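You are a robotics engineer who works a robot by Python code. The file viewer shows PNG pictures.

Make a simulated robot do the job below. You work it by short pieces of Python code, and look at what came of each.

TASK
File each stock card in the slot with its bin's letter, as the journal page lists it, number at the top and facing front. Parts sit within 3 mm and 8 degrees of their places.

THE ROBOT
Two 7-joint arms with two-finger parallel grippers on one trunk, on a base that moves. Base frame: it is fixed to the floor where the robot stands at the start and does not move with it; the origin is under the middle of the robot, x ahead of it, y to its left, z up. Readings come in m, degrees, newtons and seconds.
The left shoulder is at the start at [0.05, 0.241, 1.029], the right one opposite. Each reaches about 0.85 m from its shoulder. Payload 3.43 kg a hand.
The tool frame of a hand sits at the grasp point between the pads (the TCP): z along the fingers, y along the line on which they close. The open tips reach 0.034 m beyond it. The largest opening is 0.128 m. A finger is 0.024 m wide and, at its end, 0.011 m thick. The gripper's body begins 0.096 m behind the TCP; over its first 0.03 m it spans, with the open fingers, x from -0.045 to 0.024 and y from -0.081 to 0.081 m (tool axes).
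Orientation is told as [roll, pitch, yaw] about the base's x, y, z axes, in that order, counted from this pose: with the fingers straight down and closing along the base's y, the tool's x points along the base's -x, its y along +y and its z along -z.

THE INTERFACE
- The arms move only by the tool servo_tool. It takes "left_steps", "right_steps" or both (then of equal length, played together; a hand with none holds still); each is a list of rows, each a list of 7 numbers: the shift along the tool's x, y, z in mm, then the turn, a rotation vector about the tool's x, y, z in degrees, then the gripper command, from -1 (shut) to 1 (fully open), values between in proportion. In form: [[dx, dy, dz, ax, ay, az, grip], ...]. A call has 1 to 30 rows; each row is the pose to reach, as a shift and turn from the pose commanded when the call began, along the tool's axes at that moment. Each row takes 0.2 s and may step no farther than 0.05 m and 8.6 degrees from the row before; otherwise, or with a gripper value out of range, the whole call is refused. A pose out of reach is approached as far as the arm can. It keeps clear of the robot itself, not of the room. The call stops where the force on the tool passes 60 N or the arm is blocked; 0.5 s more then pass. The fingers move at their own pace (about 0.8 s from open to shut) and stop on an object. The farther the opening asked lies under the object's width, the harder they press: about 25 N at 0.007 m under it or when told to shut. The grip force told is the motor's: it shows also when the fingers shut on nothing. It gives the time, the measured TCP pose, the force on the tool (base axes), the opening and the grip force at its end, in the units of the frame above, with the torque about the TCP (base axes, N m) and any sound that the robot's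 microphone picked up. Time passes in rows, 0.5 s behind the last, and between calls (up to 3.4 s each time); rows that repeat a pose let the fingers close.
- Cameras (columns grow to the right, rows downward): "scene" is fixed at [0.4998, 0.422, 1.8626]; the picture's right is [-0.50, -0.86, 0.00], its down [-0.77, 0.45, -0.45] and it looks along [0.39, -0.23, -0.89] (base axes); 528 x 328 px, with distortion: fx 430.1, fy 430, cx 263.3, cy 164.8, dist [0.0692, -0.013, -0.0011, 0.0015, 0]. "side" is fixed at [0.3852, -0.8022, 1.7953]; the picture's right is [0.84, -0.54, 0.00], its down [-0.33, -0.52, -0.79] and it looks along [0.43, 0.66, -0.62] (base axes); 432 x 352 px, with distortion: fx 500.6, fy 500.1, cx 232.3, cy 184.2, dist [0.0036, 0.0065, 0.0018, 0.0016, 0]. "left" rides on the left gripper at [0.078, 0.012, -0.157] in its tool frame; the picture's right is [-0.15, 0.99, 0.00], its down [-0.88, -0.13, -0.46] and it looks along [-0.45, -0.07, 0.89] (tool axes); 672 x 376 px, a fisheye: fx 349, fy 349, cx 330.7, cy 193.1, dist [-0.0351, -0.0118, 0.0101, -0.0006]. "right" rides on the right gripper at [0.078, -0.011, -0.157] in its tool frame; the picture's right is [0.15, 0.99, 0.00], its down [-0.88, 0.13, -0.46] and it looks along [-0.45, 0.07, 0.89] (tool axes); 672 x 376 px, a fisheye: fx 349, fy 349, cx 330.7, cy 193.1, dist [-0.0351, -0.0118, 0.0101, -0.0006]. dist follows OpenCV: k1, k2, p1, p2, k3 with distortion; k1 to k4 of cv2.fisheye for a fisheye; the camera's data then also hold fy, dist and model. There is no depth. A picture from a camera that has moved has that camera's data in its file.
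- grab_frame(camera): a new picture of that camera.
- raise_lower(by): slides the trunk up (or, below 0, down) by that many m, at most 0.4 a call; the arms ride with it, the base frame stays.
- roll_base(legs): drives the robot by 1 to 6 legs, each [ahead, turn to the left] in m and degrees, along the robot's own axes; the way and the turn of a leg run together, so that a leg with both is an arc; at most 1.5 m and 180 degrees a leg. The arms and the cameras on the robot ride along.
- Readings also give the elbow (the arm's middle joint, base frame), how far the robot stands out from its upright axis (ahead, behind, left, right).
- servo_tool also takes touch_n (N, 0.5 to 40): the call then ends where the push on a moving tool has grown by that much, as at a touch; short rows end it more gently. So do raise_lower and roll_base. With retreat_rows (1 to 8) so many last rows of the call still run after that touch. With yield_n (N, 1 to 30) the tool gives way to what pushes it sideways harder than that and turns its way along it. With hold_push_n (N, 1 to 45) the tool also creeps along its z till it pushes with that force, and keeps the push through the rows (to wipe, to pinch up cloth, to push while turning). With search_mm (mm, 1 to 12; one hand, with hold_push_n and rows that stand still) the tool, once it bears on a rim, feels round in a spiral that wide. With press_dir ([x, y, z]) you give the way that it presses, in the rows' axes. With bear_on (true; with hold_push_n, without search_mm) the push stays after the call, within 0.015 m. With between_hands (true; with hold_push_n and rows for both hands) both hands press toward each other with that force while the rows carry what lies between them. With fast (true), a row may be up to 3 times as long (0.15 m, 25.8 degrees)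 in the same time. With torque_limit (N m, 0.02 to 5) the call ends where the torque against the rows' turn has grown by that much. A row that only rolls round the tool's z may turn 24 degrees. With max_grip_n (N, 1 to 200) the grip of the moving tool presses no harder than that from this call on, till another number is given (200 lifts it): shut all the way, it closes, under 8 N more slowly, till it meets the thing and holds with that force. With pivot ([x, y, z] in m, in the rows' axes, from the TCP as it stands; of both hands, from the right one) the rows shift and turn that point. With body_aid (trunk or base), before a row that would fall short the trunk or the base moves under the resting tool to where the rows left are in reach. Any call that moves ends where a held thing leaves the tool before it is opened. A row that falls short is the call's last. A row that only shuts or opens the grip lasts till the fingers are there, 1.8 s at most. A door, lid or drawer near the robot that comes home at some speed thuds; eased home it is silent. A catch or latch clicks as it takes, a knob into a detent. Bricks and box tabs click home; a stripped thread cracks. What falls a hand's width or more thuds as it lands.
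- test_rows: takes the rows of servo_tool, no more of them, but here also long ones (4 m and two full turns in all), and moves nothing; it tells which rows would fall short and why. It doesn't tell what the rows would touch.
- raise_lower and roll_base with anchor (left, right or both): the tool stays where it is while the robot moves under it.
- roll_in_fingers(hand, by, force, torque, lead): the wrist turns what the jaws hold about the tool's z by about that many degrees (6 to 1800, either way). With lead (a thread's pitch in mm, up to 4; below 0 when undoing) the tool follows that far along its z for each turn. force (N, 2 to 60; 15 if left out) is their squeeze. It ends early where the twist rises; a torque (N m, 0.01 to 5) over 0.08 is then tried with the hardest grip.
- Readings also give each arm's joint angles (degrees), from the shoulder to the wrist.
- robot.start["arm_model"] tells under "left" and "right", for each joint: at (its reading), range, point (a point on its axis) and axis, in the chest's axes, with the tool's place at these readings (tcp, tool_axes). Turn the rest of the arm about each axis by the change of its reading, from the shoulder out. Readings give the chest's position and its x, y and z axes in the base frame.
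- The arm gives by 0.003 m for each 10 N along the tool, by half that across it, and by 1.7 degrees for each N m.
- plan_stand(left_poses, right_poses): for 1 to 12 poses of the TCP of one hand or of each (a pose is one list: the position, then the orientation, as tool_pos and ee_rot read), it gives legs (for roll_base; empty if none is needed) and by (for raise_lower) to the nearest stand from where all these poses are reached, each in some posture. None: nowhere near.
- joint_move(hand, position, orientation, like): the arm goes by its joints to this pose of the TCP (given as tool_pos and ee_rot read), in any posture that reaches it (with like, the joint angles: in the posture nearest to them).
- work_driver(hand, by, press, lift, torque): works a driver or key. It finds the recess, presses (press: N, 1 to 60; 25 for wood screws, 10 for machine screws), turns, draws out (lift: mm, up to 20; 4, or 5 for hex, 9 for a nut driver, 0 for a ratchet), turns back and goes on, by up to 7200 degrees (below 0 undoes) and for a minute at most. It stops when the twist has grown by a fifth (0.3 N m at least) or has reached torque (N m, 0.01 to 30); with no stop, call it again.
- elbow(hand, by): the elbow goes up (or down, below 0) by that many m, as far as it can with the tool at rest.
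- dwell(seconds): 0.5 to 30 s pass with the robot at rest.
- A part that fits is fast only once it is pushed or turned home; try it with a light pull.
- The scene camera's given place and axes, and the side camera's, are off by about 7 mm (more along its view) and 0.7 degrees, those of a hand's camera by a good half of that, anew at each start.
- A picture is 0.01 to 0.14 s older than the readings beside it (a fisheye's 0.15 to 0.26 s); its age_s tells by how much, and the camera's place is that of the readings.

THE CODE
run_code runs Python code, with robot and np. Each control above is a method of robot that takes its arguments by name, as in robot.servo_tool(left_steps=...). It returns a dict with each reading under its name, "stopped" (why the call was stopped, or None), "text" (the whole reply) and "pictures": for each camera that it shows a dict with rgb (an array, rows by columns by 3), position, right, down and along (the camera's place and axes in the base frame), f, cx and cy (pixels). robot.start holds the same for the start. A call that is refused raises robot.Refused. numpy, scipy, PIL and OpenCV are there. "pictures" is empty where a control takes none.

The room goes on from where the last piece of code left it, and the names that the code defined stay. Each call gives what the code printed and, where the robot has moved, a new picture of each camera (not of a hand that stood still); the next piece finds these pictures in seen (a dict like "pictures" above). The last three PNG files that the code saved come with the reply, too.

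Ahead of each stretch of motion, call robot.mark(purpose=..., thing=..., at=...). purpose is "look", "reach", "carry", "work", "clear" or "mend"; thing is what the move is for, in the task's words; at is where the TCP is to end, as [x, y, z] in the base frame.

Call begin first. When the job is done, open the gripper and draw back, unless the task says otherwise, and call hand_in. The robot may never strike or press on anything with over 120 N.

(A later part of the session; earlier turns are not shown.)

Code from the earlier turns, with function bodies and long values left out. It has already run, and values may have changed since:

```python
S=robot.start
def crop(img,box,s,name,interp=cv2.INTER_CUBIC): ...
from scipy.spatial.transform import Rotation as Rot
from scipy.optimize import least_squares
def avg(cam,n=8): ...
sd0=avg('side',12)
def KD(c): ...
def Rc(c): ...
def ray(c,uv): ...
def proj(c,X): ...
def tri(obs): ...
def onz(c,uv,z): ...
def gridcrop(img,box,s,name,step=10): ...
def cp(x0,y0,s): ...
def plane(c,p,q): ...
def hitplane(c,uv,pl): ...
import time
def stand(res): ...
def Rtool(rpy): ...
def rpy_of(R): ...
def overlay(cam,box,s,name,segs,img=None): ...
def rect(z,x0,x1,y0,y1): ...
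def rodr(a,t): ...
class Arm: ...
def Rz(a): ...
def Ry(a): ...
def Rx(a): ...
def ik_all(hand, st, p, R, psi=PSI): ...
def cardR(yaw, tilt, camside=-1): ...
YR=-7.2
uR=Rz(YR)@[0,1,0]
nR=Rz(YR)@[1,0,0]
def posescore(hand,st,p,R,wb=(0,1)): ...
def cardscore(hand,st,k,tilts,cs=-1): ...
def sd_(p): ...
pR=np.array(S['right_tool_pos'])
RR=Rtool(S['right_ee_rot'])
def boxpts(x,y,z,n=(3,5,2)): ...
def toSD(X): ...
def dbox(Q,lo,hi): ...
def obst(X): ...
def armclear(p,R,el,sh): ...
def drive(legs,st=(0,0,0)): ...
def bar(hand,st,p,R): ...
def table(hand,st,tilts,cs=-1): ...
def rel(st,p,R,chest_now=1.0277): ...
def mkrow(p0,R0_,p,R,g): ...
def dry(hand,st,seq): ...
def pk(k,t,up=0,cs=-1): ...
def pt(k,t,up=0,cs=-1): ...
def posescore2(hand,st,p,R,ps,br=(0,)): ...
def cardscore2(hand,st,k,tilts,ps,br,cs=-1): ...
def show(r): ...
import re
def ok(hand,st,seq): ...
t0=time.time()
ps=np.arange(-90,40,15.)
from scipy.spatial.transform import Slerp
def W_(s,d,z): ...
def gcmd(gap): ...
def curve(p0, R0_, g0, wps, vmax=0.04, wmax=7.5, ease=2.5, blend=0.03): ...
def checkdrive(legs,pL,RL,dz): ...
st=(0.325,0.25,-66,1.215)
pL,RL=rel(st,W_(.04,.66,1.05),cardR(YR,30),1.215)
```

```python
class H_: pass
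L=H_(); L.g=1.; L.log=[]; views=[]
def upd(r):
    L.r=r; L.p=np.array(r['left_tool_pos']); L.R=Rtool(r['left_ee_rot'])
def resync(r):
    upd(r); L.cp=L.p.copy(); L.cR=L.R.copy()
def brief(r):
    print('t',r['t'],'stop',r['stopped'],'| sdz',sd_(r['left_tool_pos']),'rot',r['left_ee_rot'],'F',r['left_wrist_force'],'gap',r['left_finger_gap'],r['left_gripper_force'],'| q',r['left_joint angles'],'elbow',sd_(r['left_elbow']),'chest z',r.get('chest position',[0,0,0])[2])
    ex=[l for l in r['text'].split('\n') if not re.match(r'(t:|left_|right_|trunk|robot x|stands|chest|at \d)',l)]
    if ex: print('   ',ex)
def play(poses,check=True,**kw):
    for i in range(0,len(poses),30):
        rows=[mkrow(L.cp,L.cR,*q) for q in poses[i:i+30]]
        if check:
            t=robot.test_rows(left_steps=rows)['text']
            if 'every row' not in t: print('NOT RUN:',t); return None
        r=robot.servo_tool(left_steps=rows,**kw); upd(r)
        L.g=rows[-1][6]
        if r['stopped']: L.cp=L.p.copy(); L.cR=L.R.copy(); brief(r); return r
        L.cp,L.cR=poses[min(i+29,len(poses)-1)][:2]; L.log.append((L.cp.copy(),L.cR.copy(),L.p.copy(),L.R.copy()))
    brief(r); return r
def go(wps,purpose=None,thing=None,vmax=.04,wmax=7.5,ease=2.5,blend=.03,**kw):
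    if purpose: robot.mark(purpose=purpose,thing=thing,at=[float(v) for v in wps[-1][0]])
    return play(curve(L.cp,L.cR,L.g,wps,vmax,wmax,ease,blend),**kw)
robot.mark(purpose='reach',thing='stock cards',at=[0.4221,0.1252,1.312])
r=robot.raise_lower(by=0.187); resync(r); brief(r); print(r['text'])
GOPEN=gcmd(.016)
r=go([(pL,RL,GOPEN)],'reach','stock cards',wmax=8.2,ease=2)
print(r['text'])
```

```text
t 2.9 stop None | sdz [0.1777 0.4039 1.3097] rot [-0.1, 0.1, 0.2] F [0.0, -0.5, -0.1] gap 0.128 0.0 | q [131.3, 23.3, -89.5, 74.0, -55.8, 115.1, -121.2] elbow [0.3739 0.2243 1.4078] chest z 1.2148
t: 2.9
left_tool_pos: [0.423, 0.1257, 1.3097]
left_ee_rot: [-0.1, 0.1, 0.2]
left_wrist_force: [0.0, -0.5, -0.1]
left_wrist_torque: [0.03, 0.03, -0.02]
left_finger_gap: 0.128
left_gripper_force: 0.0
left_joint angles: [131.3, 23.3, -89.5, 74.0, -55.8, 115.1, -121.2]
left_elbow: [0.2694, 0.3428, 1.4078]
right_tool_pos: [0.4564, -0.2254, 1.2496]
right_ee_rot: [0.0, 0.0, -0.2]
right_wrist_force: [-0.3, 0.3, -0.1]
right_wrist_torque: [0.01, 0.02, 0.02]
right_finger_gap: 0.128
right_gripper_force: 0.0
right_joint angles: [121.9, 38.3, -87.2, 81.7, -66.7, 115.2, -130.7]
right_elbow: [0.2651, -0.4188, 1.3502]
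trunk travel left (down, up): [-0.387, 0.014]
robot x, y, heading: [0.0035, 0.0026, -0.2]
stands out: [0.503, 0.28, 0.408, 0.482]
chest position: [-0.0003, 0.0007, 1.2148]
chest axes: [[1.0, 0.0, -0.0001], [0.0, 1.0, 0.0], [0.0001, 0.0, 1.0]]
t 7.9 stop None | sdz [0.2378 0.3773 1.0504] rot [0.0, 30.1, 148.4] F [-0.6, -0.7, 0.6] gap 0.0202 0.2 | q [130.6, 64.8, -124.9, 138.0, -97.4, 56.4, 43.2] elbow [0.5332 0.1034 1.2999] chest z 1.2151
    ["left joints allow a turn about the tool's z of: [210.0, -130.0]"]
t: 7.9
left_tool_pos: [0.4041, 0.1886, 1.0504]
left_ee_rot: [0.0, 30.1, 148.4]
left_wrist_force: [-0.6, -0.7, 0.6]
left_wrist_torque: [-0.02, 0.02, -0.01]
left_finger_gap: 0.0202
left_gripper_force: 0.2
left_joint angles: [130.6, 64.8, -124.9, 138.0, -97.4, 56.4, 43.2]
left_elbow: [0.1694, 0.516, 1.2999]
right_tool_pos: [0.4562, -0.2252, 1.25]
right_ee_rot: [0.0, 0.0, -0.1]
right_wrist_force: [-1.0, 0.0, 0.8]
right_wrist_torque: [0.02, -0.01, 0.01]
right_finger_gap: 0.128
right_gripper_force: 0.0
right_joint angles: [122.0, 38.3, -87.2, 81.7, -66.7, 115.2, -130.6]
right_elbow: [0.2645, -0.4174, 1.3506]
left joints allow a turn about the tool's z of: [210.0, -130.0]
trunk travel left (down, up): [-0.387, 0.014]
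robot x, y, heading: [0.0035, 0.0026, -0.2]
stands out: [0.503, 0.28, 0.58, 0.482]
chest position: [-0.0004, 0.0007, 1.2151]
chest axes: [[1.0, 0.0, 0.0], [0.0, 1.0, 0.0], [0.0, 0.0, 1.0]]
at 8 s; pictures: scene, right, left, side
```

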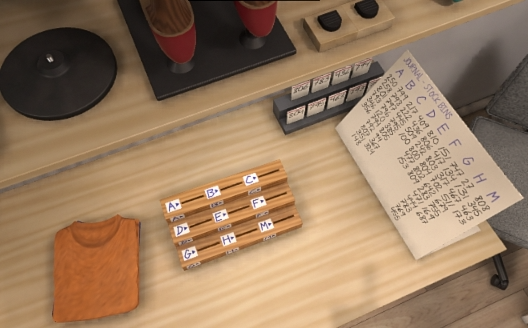

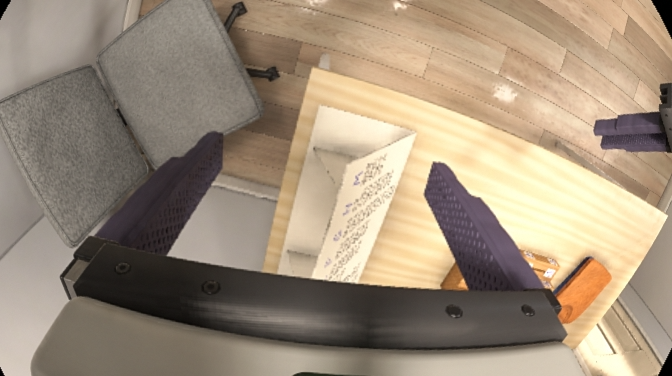

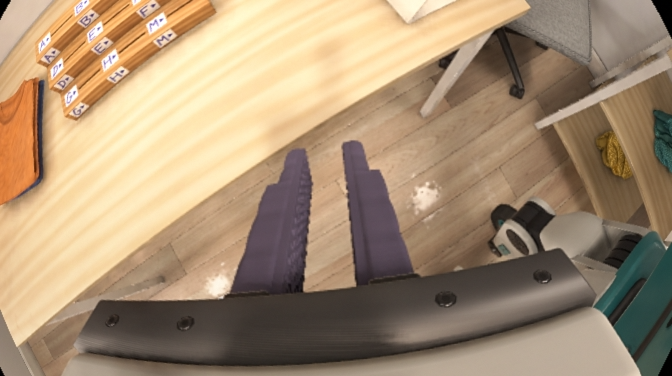

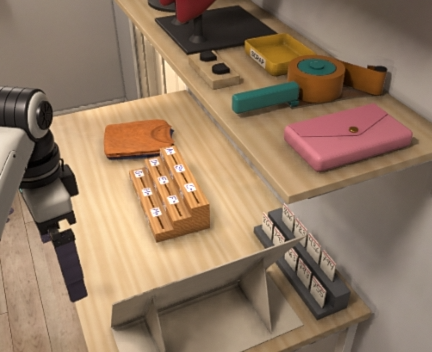

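```python
v1=dict(seen['left']); v1R=dict(seen['right']); views.append(v1)
r=robot.elbow(hand='left',by=-0.18); upd(r); brief(r); print(r['left_elbow'])
def dry2(st,seq):
    rows=[mkrow(L.cp,L.cR,*rel(st,p,R,st[3]),GOPEN) for p,R in seq]
    t=robot.test_rows(left_steps=rows)['text']
    if 'every row' in t: return 'ok'
    m=re.search(r'row (\d+): (.*?) ?(\(1 is at the shoulder\))?; short by ([\d.]+) m and ([\d.]+)',t)
    return f"r{m.group(1)}:{m.group(2).replace('joint ','j').replace(' at its end','').replace(', ','')[:8]}:{m.group(4)}" if m else t[:60]
for st in [(0.325,0.25,-66,1.215),(0.325,0.23,-63,1.215)]:
  print(st)
  for k,ts in (('809',(20,30,40)),('795',(20,30,40)),('806',(20,30,40)),('783',(25,35,45)),('436',(35,45)),('799',(45,55)),('463',(25,35,45)),('793',(35,45)),('755',(45,55))):
    print('  ',k,[(t,dry2(st,[(W_(.14,.85,1.02),cardR(YR,30)),pk(k,t,.06),pk(k,t),pk(k,t,.06),pt(k,t,.07),pt(k,t),pt(k,t,.06),pk('795',40,.06)])) for t in ts])
```

```text
t 10.3 stop None | sdz [0.2355 0.3774 1.0513] rot [0.1, 30.1, 148.5] F [-0.2, 0.4, -0.6] gap 0.016 0.0 | q [53.6, 58.4, -39.0, 137.9, -107.4, 91.8, 35.4] elbow [0.5197 0.1344 1.1233] chest z 1.2139
[0.1985, 0.4988, 1.1233]
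(0.325, 0.25, -66, 1.215)
   809 [(20, 'ok'), (30, 'ok'), (40, 'ok')]
   795 [(20, 'ok'), (30, 'ok'), (40, 'ok')]
   806 [(20, 'ok'), (30, 'ok'), (40, 'ok')]
   783 [(25, 'ok'), (35, 'ok'), (45, 'ok')]
   436 [(35, 'ok'), (45, 'ok')]
   799 [(45, 'ok'), (55, 'ok')]
   463 [(25, 'ok'), (35, 'ok'), (45, 'ok')]
   793 [(35, 'ok'), (45, 'ok')]
   755 [(45, 'ok'), (55, 'ok')]
(0.325, 0.23, -63, 1.215)
   809 [(20, 'ok'), (30, 'ok'), (40, 'ok')]
   795 [(20, 'ok'), (30, 'ok'), (40, 'ok')]
   806 [(20, 'ok'), (30, 'ok'), (40, 'ok')]
   783 [(25, 'ok'), (35, 'ok'), (45, 'ok')]
   436 [(35, 'ok'), (45, 'ok')]
   799 [(45, 'ok'), (55, 'ok')]
   463 [(25, 'ok'), (35, 'ok'), (45, 'ok')]
   793 [(35, 'ok'), (45, 'ok')]
   755 [(45, 'ok'), (55, 'ok')]
at 10 s; pictures: scene, left, side
```

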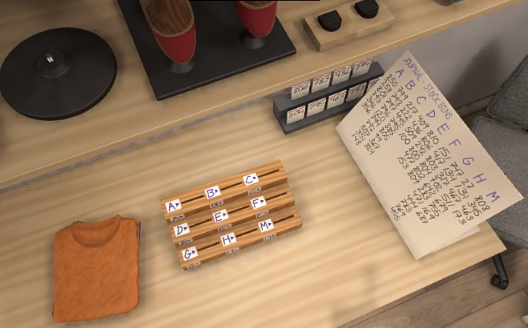

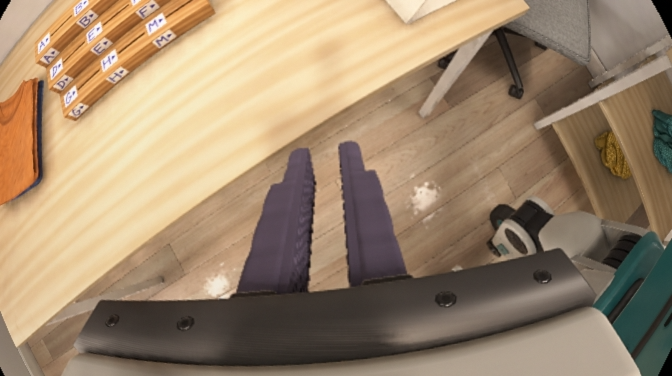

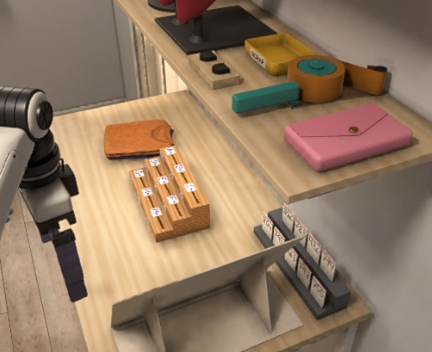

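```python
def solvelegs(tgt,h1,d1):
    f=lambda v: drive([[d1,h1],[v[0],0],[v[1],tgt[2]-h1]],(0,0,0))[-1][:2]-tgt[:2]
    v=least_squares(f,[.2,.2]).x; return [[d1,h1],[round(float(v[0]),3),0],[round(float(v[1]),3),tgt[2]-h1]]
legs=solvelegs(np.array([.323,.245,-65.]),65.,.06); legs=[[float(a),float(b)] for a,b in legs]
checkdrive(legs,pL,RL,.187)
robot.mark(purpose='reach',thing='stock cards',at=[float(v) for v in np.array([.323,.245,0])+Rz(-65)@pL])
r=robot.roll_base(legs=legs); resync(r); brief(r); print(r['text'])
```

```text
[[0.06, 65.0], [0.237, 0.0], [0.219, -130.0]] [  0.3232   0.2453 -65.    ] [0.2839 0.2899 0.    ] leg 0.513 maxd 0.29
    {('R', 'shelf'): (0.064, 'wrist', 6), ('L', 'shelf'): (-0.064, 'upper', -65), ('L', 'org'): (0.044, 'upper', -65)}
[[0.2162 0.4239 1.0266]
 [0.1669 0.5049 1.3302]]
t 24.1 stop stopped in leg 3: the robot was blocked (the scanner: something stands in the base's way); the commanded pose is now the measured one | sdz [0.1241 0.6931 1.0511] rot [-0.1, 30.1, 93.8] F [-0.2, 0.8, 0.4] gap 0.016 0.0 | q [53.9, 58.4, -39.2, 137.9, -107.6, 91.8, 35.4] elbow [0.4876 0.7827 1.124 ] chest z 1.2135
    ['stops so far: 1', "stopped in leg 3: the robot was blocked (the scanner: something stands in the base's way); the commanded pose is now the measured one"]
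t: 24.1
left_tool_pos: [0.7032, 0.0363, 1.0511]
left_ee_rot: [-0.1, 30.1, 93.8]
left_wrist_force: [-0.2, 0.8, 0.4]
left_wrist_torque: [-0.01, -0.04, 0.01]
left_finger_gap: 0.016
left_gripper_force: 0.0
left_joint angles: [53.9, 58.4, -39.2, 137.9, -107.6, 91.8, 35.4]
left_elbow: [0.8376, 0.3857, 1.124]
right_tool_pos: [0.3946, -0.2431, 1.2505]
right_ee_rot: [0.0, 0.0, -54.8]
right_wrist_force: [-0.9, 0.2, -0.3]
right_wrist_torque: [0.01, -0.01, 0.0]
right_finger_gap: 0.128
right_gripper_force: 0.0
right_joint angles: [122.4, 38.1, -87.6, 81.4, -66.4, 115.1, -130.8]
right_elbow: [0.1311, -0.2009, 1.3488]
trunk travel left (down, up): [-0.385, 0.016]
robot x, y, heading: [0.3139, 0.2559, -54.6]
stands out: [0.503, 0.28, 0.567, 0.48]
chest position: [0.3157, 0.2574, 1.2135]
chest axes: [[0.5789, -0.8154, 0.0], [0.8154, 0.5789, 0.0], [0.0, 0.0, 1.0]]
stops so far: 1
stopped in leg 3: the robot was blocked (the scanner: something stands in the base's way); the commanded pose is now the measured one
at 24 s; pictures: scene, right, left, side
```

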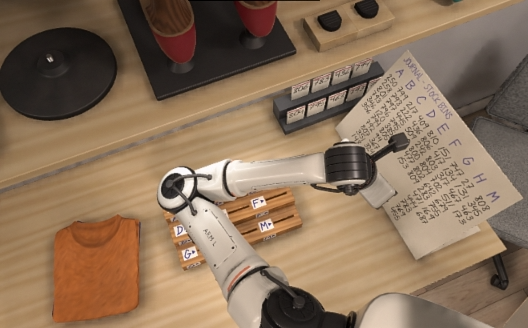

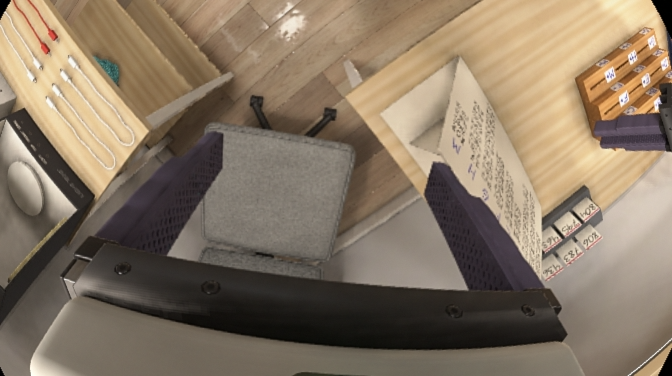

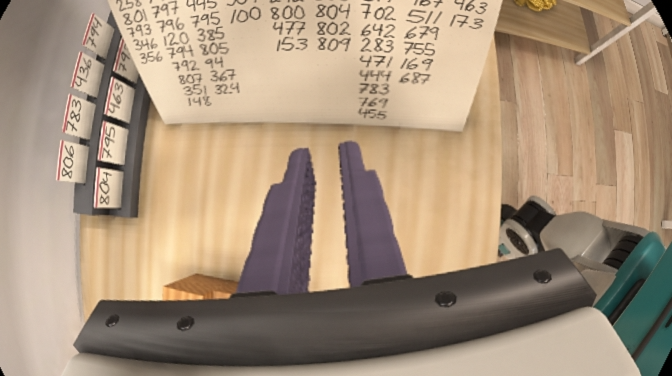

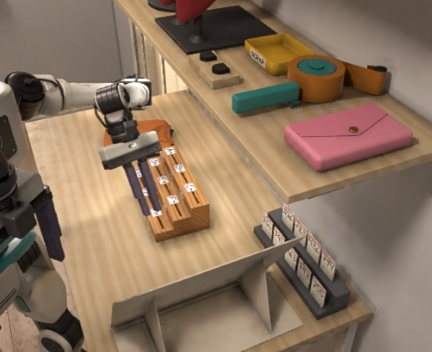

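```python
v2=avg('left',6); v2R=dict(seen['right']); views.append(v2)
def pose6(p,R): return [*map(float,p),*map(float,rpy_of(R))]
def standnow(res):
    if res['legs'] is None: return None
    e=drive(res['legs'],L.r['robot x, y, heading'])[-1] if len(res['legs']) else None
    return res['legs'],res['by'],e
for ps_ in ([pk('799',55),pk('755',55),pt('783',40),pt('793',45),pt('463',40)],[pk('799',55),pk('755',55)],[pk('799',45)],[pk('799',30)],[pk('436',40),pt('436',40)]):
    print(standnow(robot.plan_stand(left_poses=[pose6(*q) for q in ps_])))
crop(seen['side']['rgb'],(0,60,200,352),4,'a.png')
crop(v2['rgb'],(30,0,330,240),4,'b.png')
crop(v2['rgb'],(330,0,672,376),3,'c.png')
```

```text
None
([[0.0, -45.0], [0.1061, 0.0], [0.0, 15.0]], -0.2, array([  0.2962,   0.1513, -84.6   ]))
([[0.0, -45.0], [0.1061, 0.0], [0.0, 15.0]], -0.2, array([  0.2962,   0.1513, -84.6   ]))
([[0.0, -45.0], [0.2121, 0.0], [0.0, 15.0]], -0.2, array([  0.2785,   0.0468, -84.6   ]))
([[0.0, -30.0]], -0.3, array([  0.3139,   0.2559, -84.6   ]))
at 24 s; pictures: scene, side, a.png, b.png, c.png
```

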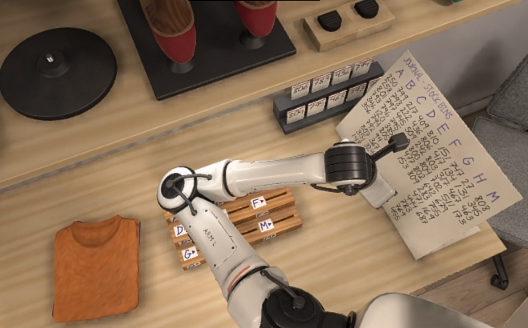

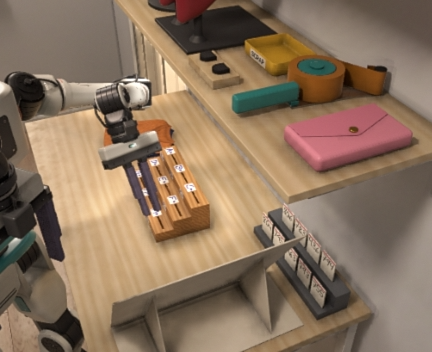

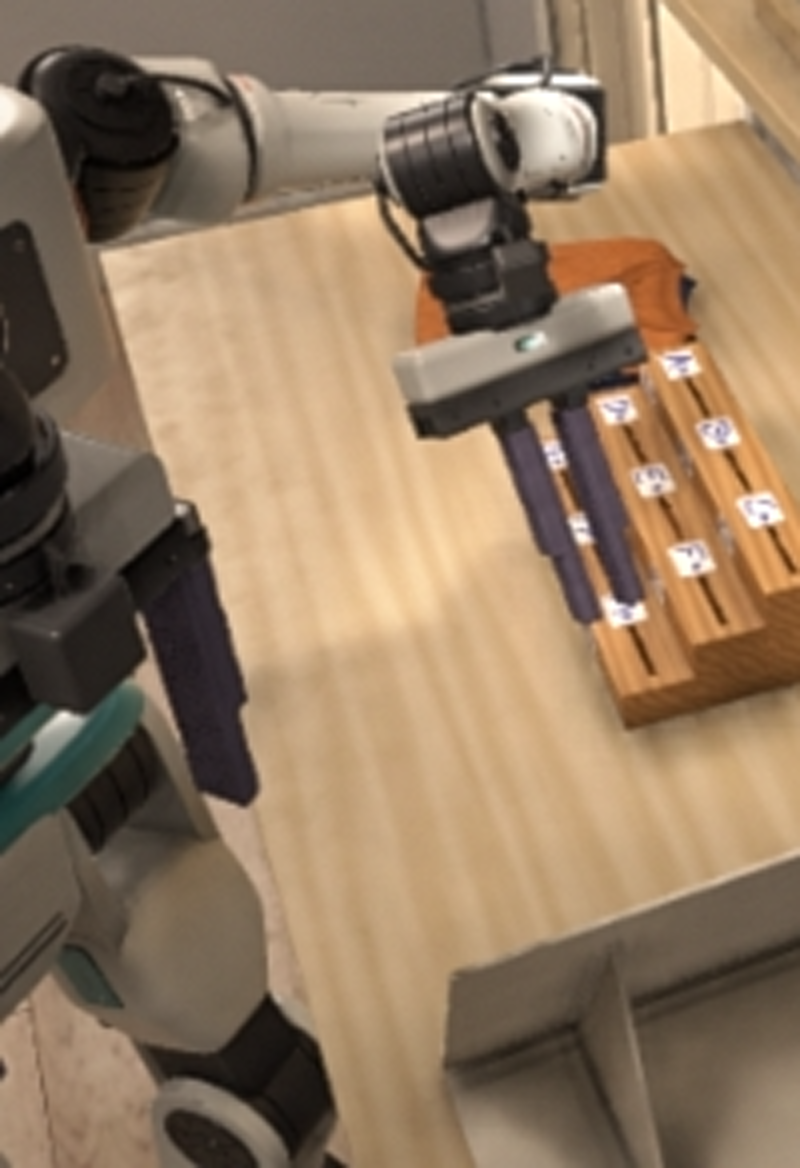

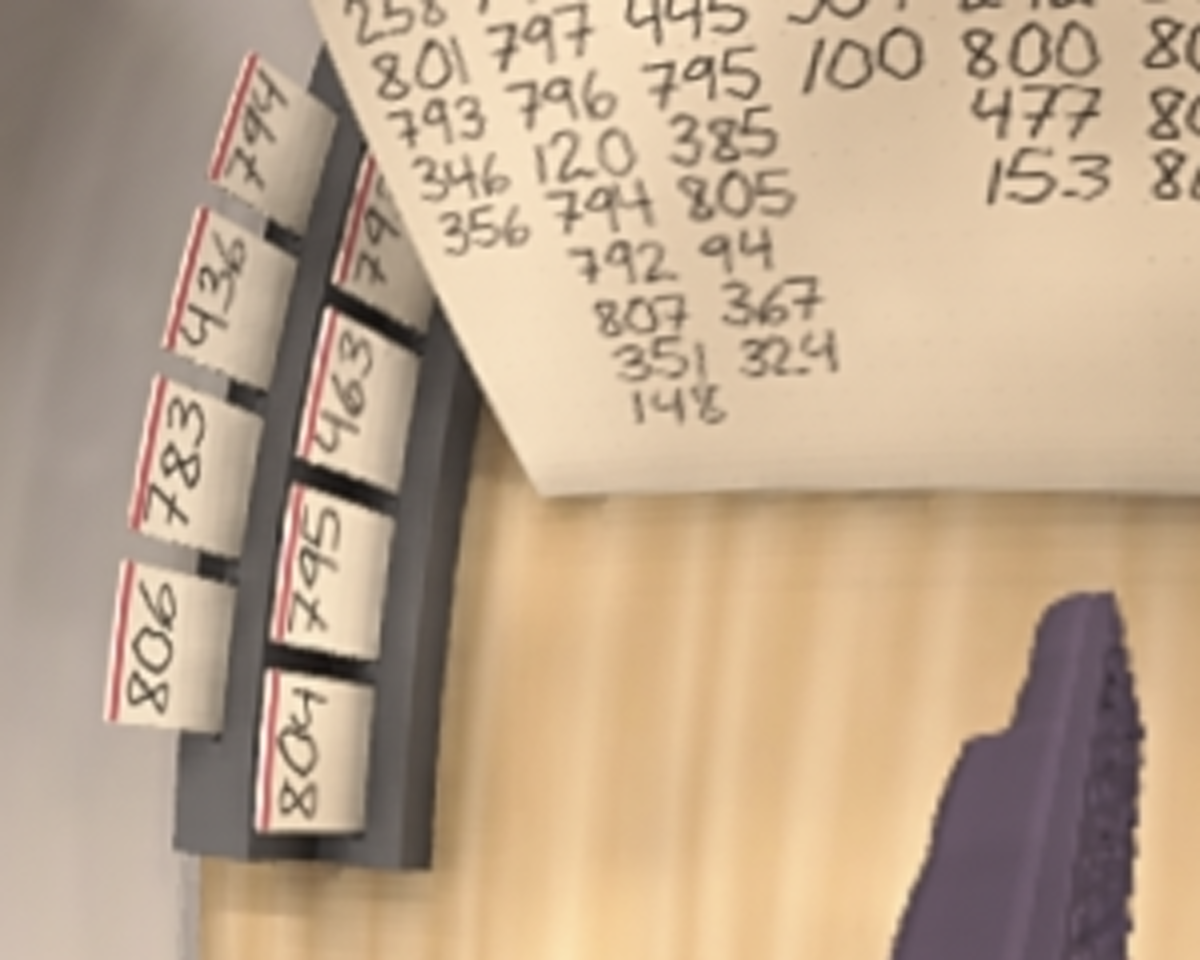

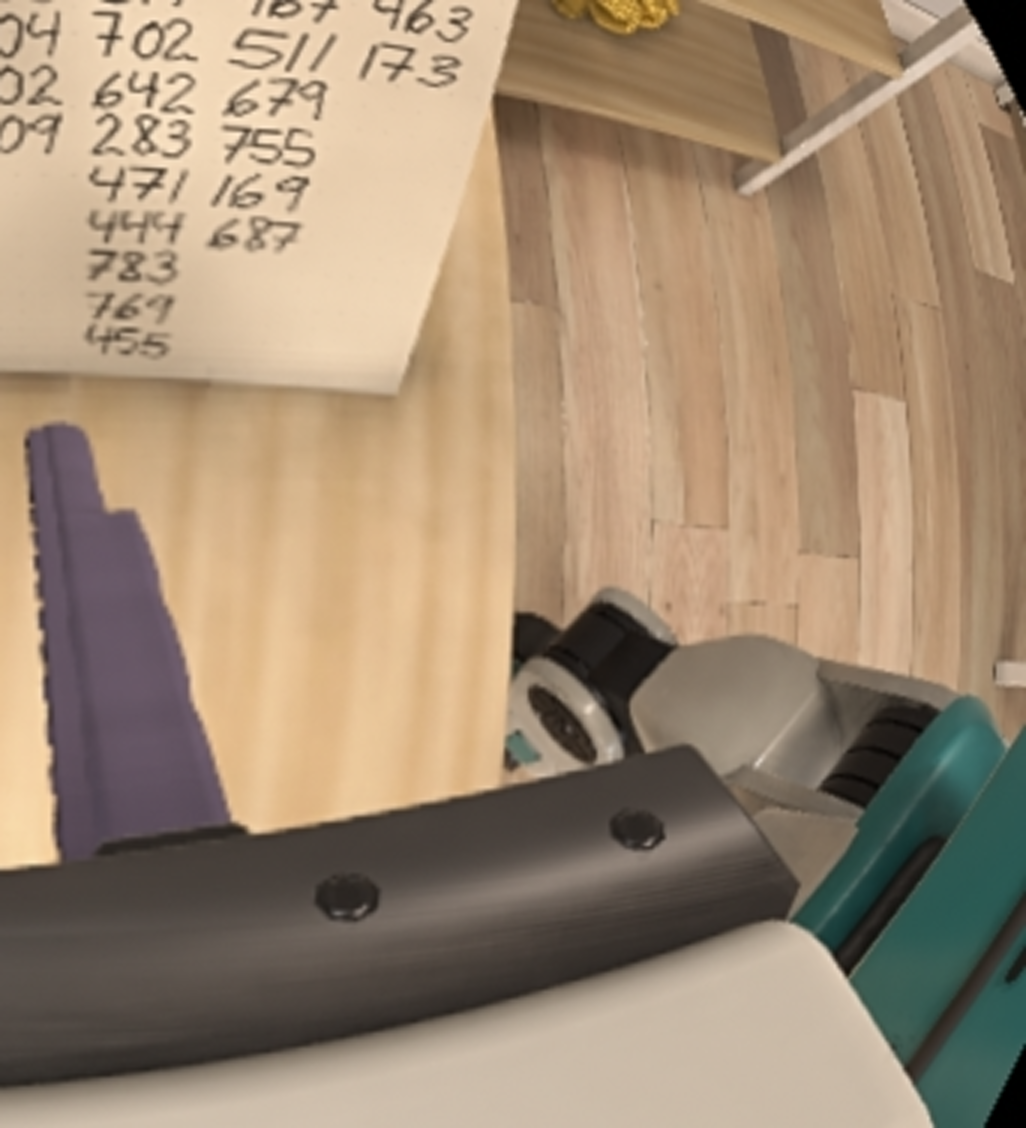

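```python
def dry3(st,seq):
    # test a sequence as if the base stood at st
    b=L.r['robot x, y, heading']; cz=L.r['chest position'][2]; rows=[]
    for p,R in seq:
        pr,Rr=rel(st,p,R,cz); rows.append(mkrow(L.cp,L.cR,np.array([b[0],b[1],0])+Rz(b[2])@pr,Rz(b[2])@Rr,GOPEN))
    t=robot.test_rows(left_steps=rows)['text']
    if 'every row' in t: return 'ok'
    m=re.search(r'row (\d+): (.*?) ?(\(1 is at the shoulder\))?; short by ([\d.]+) m and ([\d.]+)',t)
    return f"r{m.group(1)}:{m.group(2).replace('joint ','j').replace(' at its end','').replace(', ','')[:8]}:{m.group(4)}" if m else t[:60]
for st in [(0.3145,0.2565,-70,1.2135),(0.3145,0.2565,-74,1.2135),(0.3145,0.2565,-78,1.2135)]:
  print(st)
  for k,ts in (('809',(20,30,40)),('795',(20,30,40)),('806',(20,30,40)),('783',(25,35,45)),('436',(35,45,55)),('799',(45,50,55,60)),('463',(25,35,45)),('793',(35,45,55)),('755',(45,55))):
    print('  ',k,[(t,dry3(st,[(W_(.14,.85,1.02),cardR(YR,30)),pk(k,t,.06),pk(k,t),pk(k,t,.06),pt(k,t,.07),pt(k,t),pt(k,t,.06),pk('795',40,.06)])) for t in ts],'D',round((ik_all('left',st,*pk(k,ts[-2]),np.array([0.])) or {'D':9})['D'],3))
```

```text
(0.3145, 0.2565, -70, 1.2135)
   809 [(20, 'ok'), (30, 'ok'), (40, 'ok')] D 0.515
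   795 [(20, 'ok'), (30, 'ok'), (40, 'ok')] D 0.529
   806 [(20, 'ok'), (30, 'ok'), (40, 'ok')] D 0.555
   783 [(25, 'ok'), (35, 'ok'), (45, 'ok')] D 0.568
   436 [(35, 'ok'), (45, 'ok'), (55, 'ok')] D 0.581
   799 [(45, 'ok'), (50, 'ok'), (55, 'ok'), (60, 'ok')] D 0.6
   463 [(25, 'ok'), (35, 'ok'), (45, 'ok')] D 0.546
   793 [(35, 'ok'), (45, 'ok'), (55, 'ok')] D 0.563
   755 [(45, 'ok'), (55, 'ok')] D 0.591
(0.3145, 0.2565, -74, 1.2135)
   809 [(20, 'ok'), (30, 'ok'), (40, 'ok')] D 0.509
   795 [(20, 'ok'), (30, 'ok'), (40, 'ok')] D 0.521
   806 [(20, 'ok'), (30, 'ok'), (40, 'ok')] D 0.548
   783 [(25, 'ok'), (35, 'ok'), (45, 'ok')] D 0.56
   436 [(35, 'ok'), (45, 'ok'), (55, 'ok')] D 0.572
   799 [(45, 'ok'), (50, 'ok'), (55, 'ok'), (60, 'ok')] D 0.59
   463 [(25, 'ok'), (35, 'ok'), (45, 'ok')] D 0.537
   793 [(35, 'ok'), (45, 'ok'), (55, 'ok')] D 0.553
   755 [(45, 'ok'), (55, 'ok')] D 0.579
(0.3145, 0.2565, -78, 1.2135)
   809 [(20, 'ok'), (30, 'ok'), (40, 'ok')] D 0.504
   795 [(20, 'ok'), (30, 'ok'), (40, 'ok')] D 0.514
   806 [(20, 'ok'), (30, 'ok'), (40, 'ok')] D 0.543
   783 [(25, 'ok'), (35, 'ok'), (45, 'ok')] D 0.553
   436 [(35, 'ok'), (45, 'ok'), (55, 'ok')] D 0.565
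   799 [(45, 'ok'), (50, 'ok'), (55, 'ok'), (60, 'ok')] D 0.582
   463 [(25, 'ok'), (35, 'ok'), (45, 'ok')] D 0.529
   793 [(35, 'ok'), (45, 'ok'), (55, 'ok')] D 0.545
   755 [(45, 'ok'), (55, 'ok')] D 0.569
at 24 s; pictures: scene, side
```

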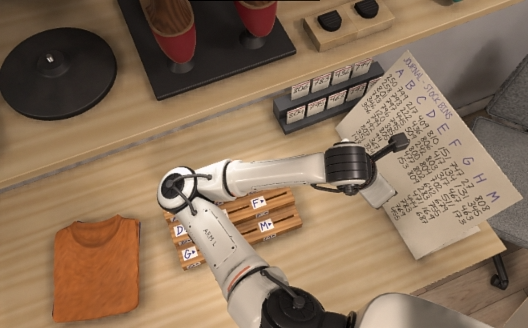

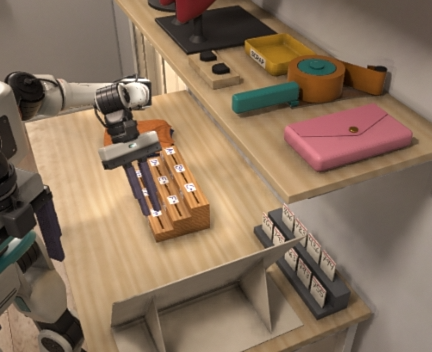

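```python
b=np.array([*L.r['robot x, y, heading'][:2],0])
robot.mark(purpose='reach',thing='stock cards',at=[float(v) for v in b+Rz(-17.5)@(L.p-b)])
r=robot.roll_base(legs=[[0.0,-17.5]]); resync(r); brief(r); print(r['robot x, y, heading'],r['chest position'])
```

```text
t 26.7 stop stopped in leg 1: the robot was blocked (the scanner: something stands in the base's way); the commanded pose is now the measured one | sdz [0.0983 0.6807 1.0519] rot [0.0, 30.1, 90.1] F [0.9, -1.1, 0.6] gap 0.016 0.1 | q [53.9, 58.4, -39.2, 137.9, -107.6, 91.8, 35.4] elbow [0.4548 0.7925 1.1236] chest z 1.2135
    ['the trunk leant on something, up to 5 N', 'stops so far: 2', "stopped in leg 1: the robot was blocked (the scanner: something stands in the base's way); the commanded pose is now the measured one"]
[0.3179, 0.2592, -58.3] [0.3155, 0.2574, 1.2135]
at 27 s; pictures: scene, right, left, side
```

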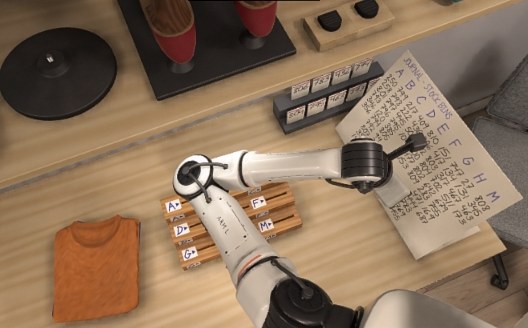

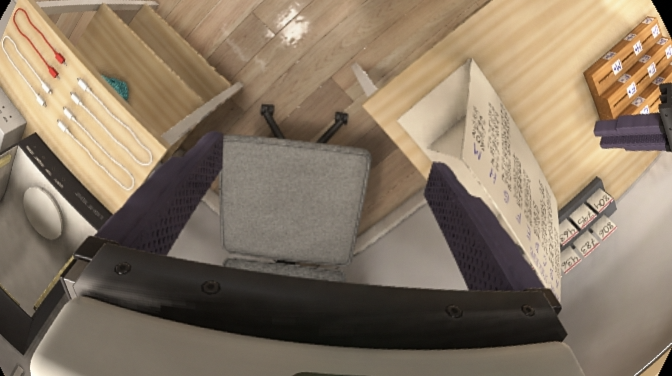

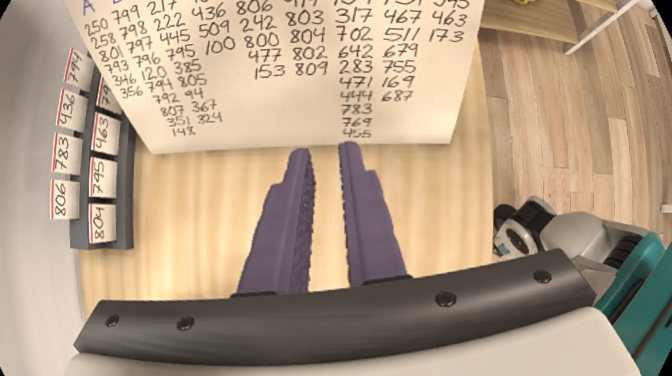

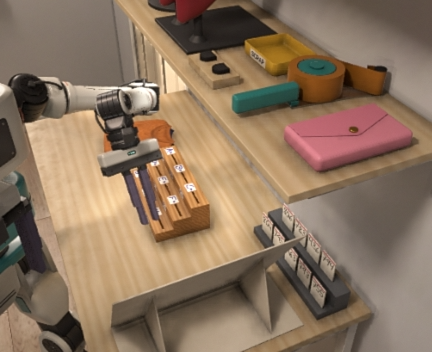

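```python
v3=avg('left',6); views.append(v3); sd3=avg('side',6); sc3=avg('scene',4)
crop(sd3['rgb'],(0,80,130,352),4,'a.png')
crop(v3['rgb'],(470,160,672,376),5,'b.png')
crop(sc3['rgb'],(220,240,528,328),4,'c.png')
def stand_abs(res):
    if res['legs'] is None: return None
    b=L.r['robot x, y, heading']; e=drive(res['legs'],b)[-1] if len(res['legs']) else np.array(b)
    return 's,d',sd_([e[0],e[1],0])[:2],'h',round(e[2],1),'chest',round(L.r['chest position'][2]+res['by'],2)
for k,t in (('806',20),('806',45),('783',45),('436',45),('799',55),('755',55),('793',45)):
    for up in (0,.1,.2,.3):
        print(k,t,up,stand_abs(robot.plan_stand(left_poses=[pose6(*pk(k,t,up))])))
```

```text
806 20 0 ('s,d', array([0.1915, 0.2716]), 'h', np.float64(-88.3), 'chest', 1.21)
806 20 0.1 ('s,d', array([0.1915, 0.2716]), 'h', np.float64(-88.3), 'chest', 1.21)
806 20 0.2 ('s,d', array([0.1915, 0.2716]), 'h', np.float64(-88.3), 'chest', 1.21)
806 20 0.3 None
806 45 0 ('s,d', array([0.297 , 0.2829]), 'h', np.float64(-88.3), 'chest', 1.01)
806 45 0.1 ('s,d', array([0.297 , 0.2829]), 'h', np.float64(-58.3), 'chest', 1.21)
806 45 0.2 ('s,d', array([0.297 , 0.2829]), 'h', np.float64(-58.3), 'chest', 1.21)
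806 45 0.3 ('s,d', array([0.1915, 0.2716]), 'h', np.float64(-88.3), 'chest', 1.21)
783 45 0 ('s,d', array([0.297 , 0.2829]), 'h', np.float64(-88.3), 'chest', 1.01)
783 45 0.1 ('s,d', array([0.1915, 0.2716]), 'h', np.float64(-88.3), 'chest', 1.21)
783 45 0.2 ('s,d', array([0.1915, 0.2716]), 'h', np.float64(-88.3), 'chest', 1.21)
783 45 0.3 ('s,d', array([0.1915, 0.2716]), 'h', np.float64(-88.3), 'chest', 1.21)
436 45 0 ('s,d', array([0.297 , 0.2829]), 'h', np.float64(-88.3), 'chest', 1.01)
436 45 0.1 ('s,d', array([0.1915, 0.2716]), 'h', np.float64(-88.3), 'chest', 1.21)
436 45 0.2 ('s,d', array([0.1915, 0.2716]), 'h', np.float64(-88.3), 'chest', 1.21)
436 45 0.3 ('s,d', array([0.1915, 0.2716]), 'h', np.float64(-88.3), 'chest', 1.21)
799 55 0 ('s,d', array([0.297 , 0.2829]), 'h', np.float64(-88.3), 'chest', 1.01)
799 55 0.1 ('s,d', array([0.1915, 0.2716]), 'h', np.float64(-88.3), 'chest', 1.21)
799 55 0.2 ('s,d', array([0.1915, 0.2716]), 'h', np.float64(-88.3), 'chest', 1.21)
799 55 0.3 ('s,d', array([0.1915, 0.2716]), 'h', np.float64(-88.3), 'chest', 1.21)
755 55 0 ('s,d', array([0.1915, 0.2716]), 'h', np.float64(-88.3), 'chest', 1.01)
755 55 0.1 ('s,d', array([0.1915, 0.2716]), 'h', np.float64(-88.3), 'chest', 1.11)
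755 55 0.2 ('s,d', array([0.1915, 0.2716]), 'h', np.float64(-88.3), 'chest', 1.21)
755 55 0.3 ('s,d', array([0.1915, 0.2716]), 'h', np.float64(-88.3), 'chest', 1.21)
793 45 0 ('s,d', array([0.297 , 0.2829]), 'h', np.float64(-88.3), 'chest', 1.01)
793 45 0.1 ('s,d', array([0.1915, 0.2716]), 'h', np.float64(-88.3), 'chest', 1.21)
793 45 0.2 ('s,d', array([0.1915, 0.2716]), 'h', np.float64(-88.3), 'chest', 1.21)
793 45 0.3 ('s,d', array([0.1915, 0.2716]), 'h', np.float64(-88.3), 'chest', 1.21)
at 27 s; pictures: scene, side, a.png, b.png, c.png
```

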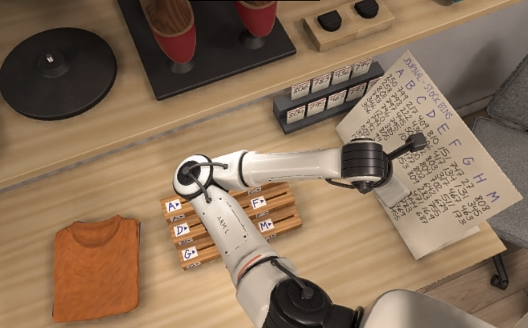

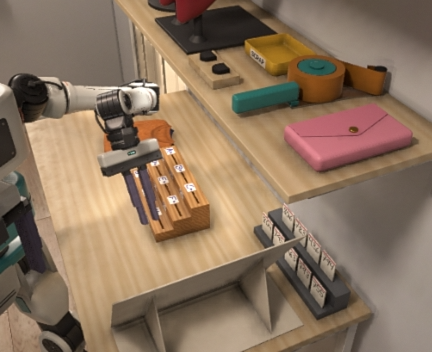

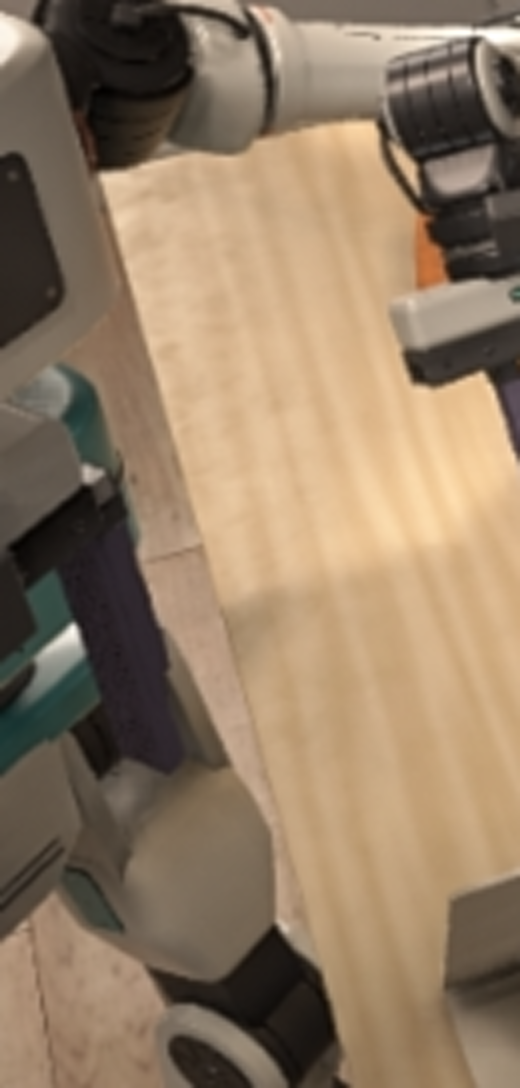

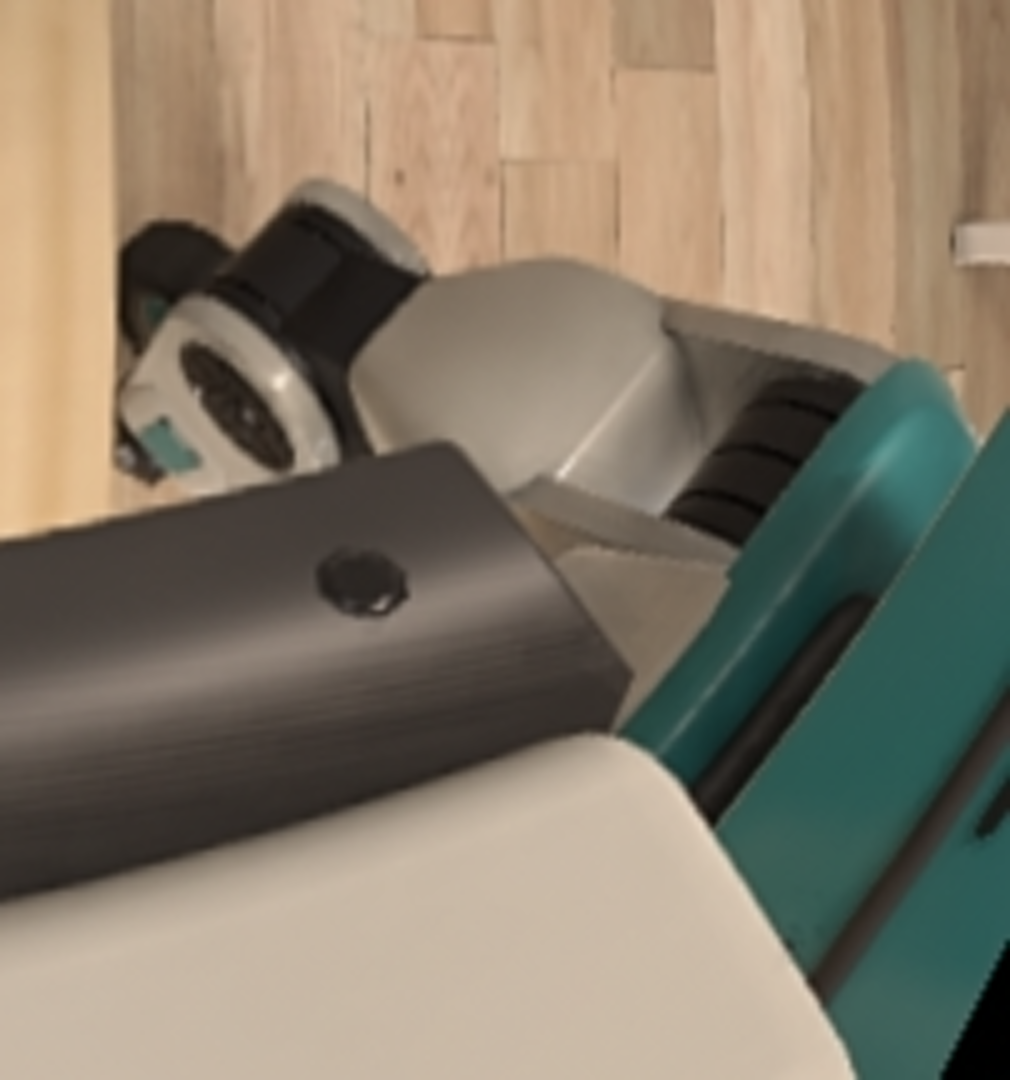

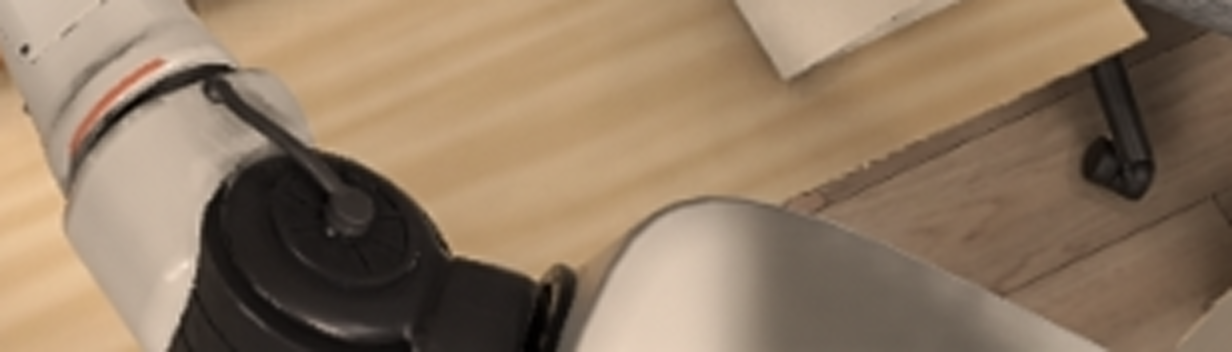

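```python
bh=L.r['robot x, y, heading'][2]; bc=np.array([.3155,.2574,0]); Bm=Rz(bh)
def torob(X): return np.round(Bm.T@(X-bc),3)
def mirror(c):
    M=Bm@np.diag([1,-1,1])@Bm.T; d=dict(c); d['position']=bc+M@(c['position']-bc)
    for k in ('right','down','along'): d[k]=M@c[k]
    return d
a=cp(0,80,4); b=cp(470,160,5)
def rep(nm,o): X,e=tri(o); print(nm,torob(X),sd_(X),e)
rep('knee cover',[(mirror(sd3),a(212,1065)),(v3,b(238,405))])
rep('thigh shield notch L',[(sd3,a(215,768)),(v3,b(560,475))])
rep('thigh shield notch R',[(sd3,a(122,880)),(v3,b(668,325))])
rep('thigh lower L',[(sd3,a(275,918)),(v3,b(352,372))])
rep('thigh lower R',[(sd3,a(228,978)),(v3,b(428,278))])
print('floor foot',onz(v3,(662,209),0),'shelf unit foot',onz(v3,(567,53),0))
for uv in [(0,135),(0,200),(0,280),(0,351)]: print('side floor',onz(sd0,uv,0),onz(sd0,uv,.8))
print('table edge',[sd_(onz(v3,p,.8)) for p in [(493,200),(493,260),(487,120),(483,60)]])
print('chest corner',sd_(onz(sc3,(395,290),1.3)))
crop(v1['rgb'],(400,150,672,376),4,'a.png'); crop(v1['rgb'],(0,150,330,376),3,'b.png')
```

```text
knee cover [ 0.138 -0.025  0.591] [0.1719 0.3483 0.5913] [array([ 0.1, -0.1]), array([-0.1,  0.2])]
thigh shield notch L [0.214 0.036 0.925] [0.1512 0.4427 0.9248] [array([-3.6, -2.3]), array([-6.9, -5.2])]
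thigh shield notch R [ 0.194 -0.031  0.888] [0.1246 0.3785 0.8883] [array([-3.7, -2.3]), array([-5.9, -4.3])]
thigh lower L [0.228 0.024 0.814] [0.1322 0.4425 0.8138] [array([-7.2, -3.2]), array([-11.3,  -7.3])]
thigh lower R [ 0.225 -0.017  0.802] [0.1093 0.4088 0.8021] [array([-7. , -3.2]), array([-10.3,  -6.6])]
floor foot [-0.8858  0.2464  0.    ] shelf unit foot [-0.3761 -0.5365  0.    ]
side floor [0.614  2.4178 0.    ] [0.512  0.9829 0.8   ]
side floor [0.4563 1.7136 0.    ] [0.4246 0.5926 0.8   ]
side floor [0.3205 1.1062 0.    ] [0.3493 0.2558 0.8   ]
side floor [0.2329 0.7138 0.    ] [0.3008 0.0383 0.8   ]
table edge [array([0.097 , 0.4902, 0.8   ]), array([0.1748, 0.4889, 0.8   ]), array([-0.0084,  0.4929,  0.8   ]), array([-0.0967,  0.4879,  0.8   ])]
chest corner [0.2863 0.4762 1.3   ]
at 27 s; pictures: a.png, b.png
```

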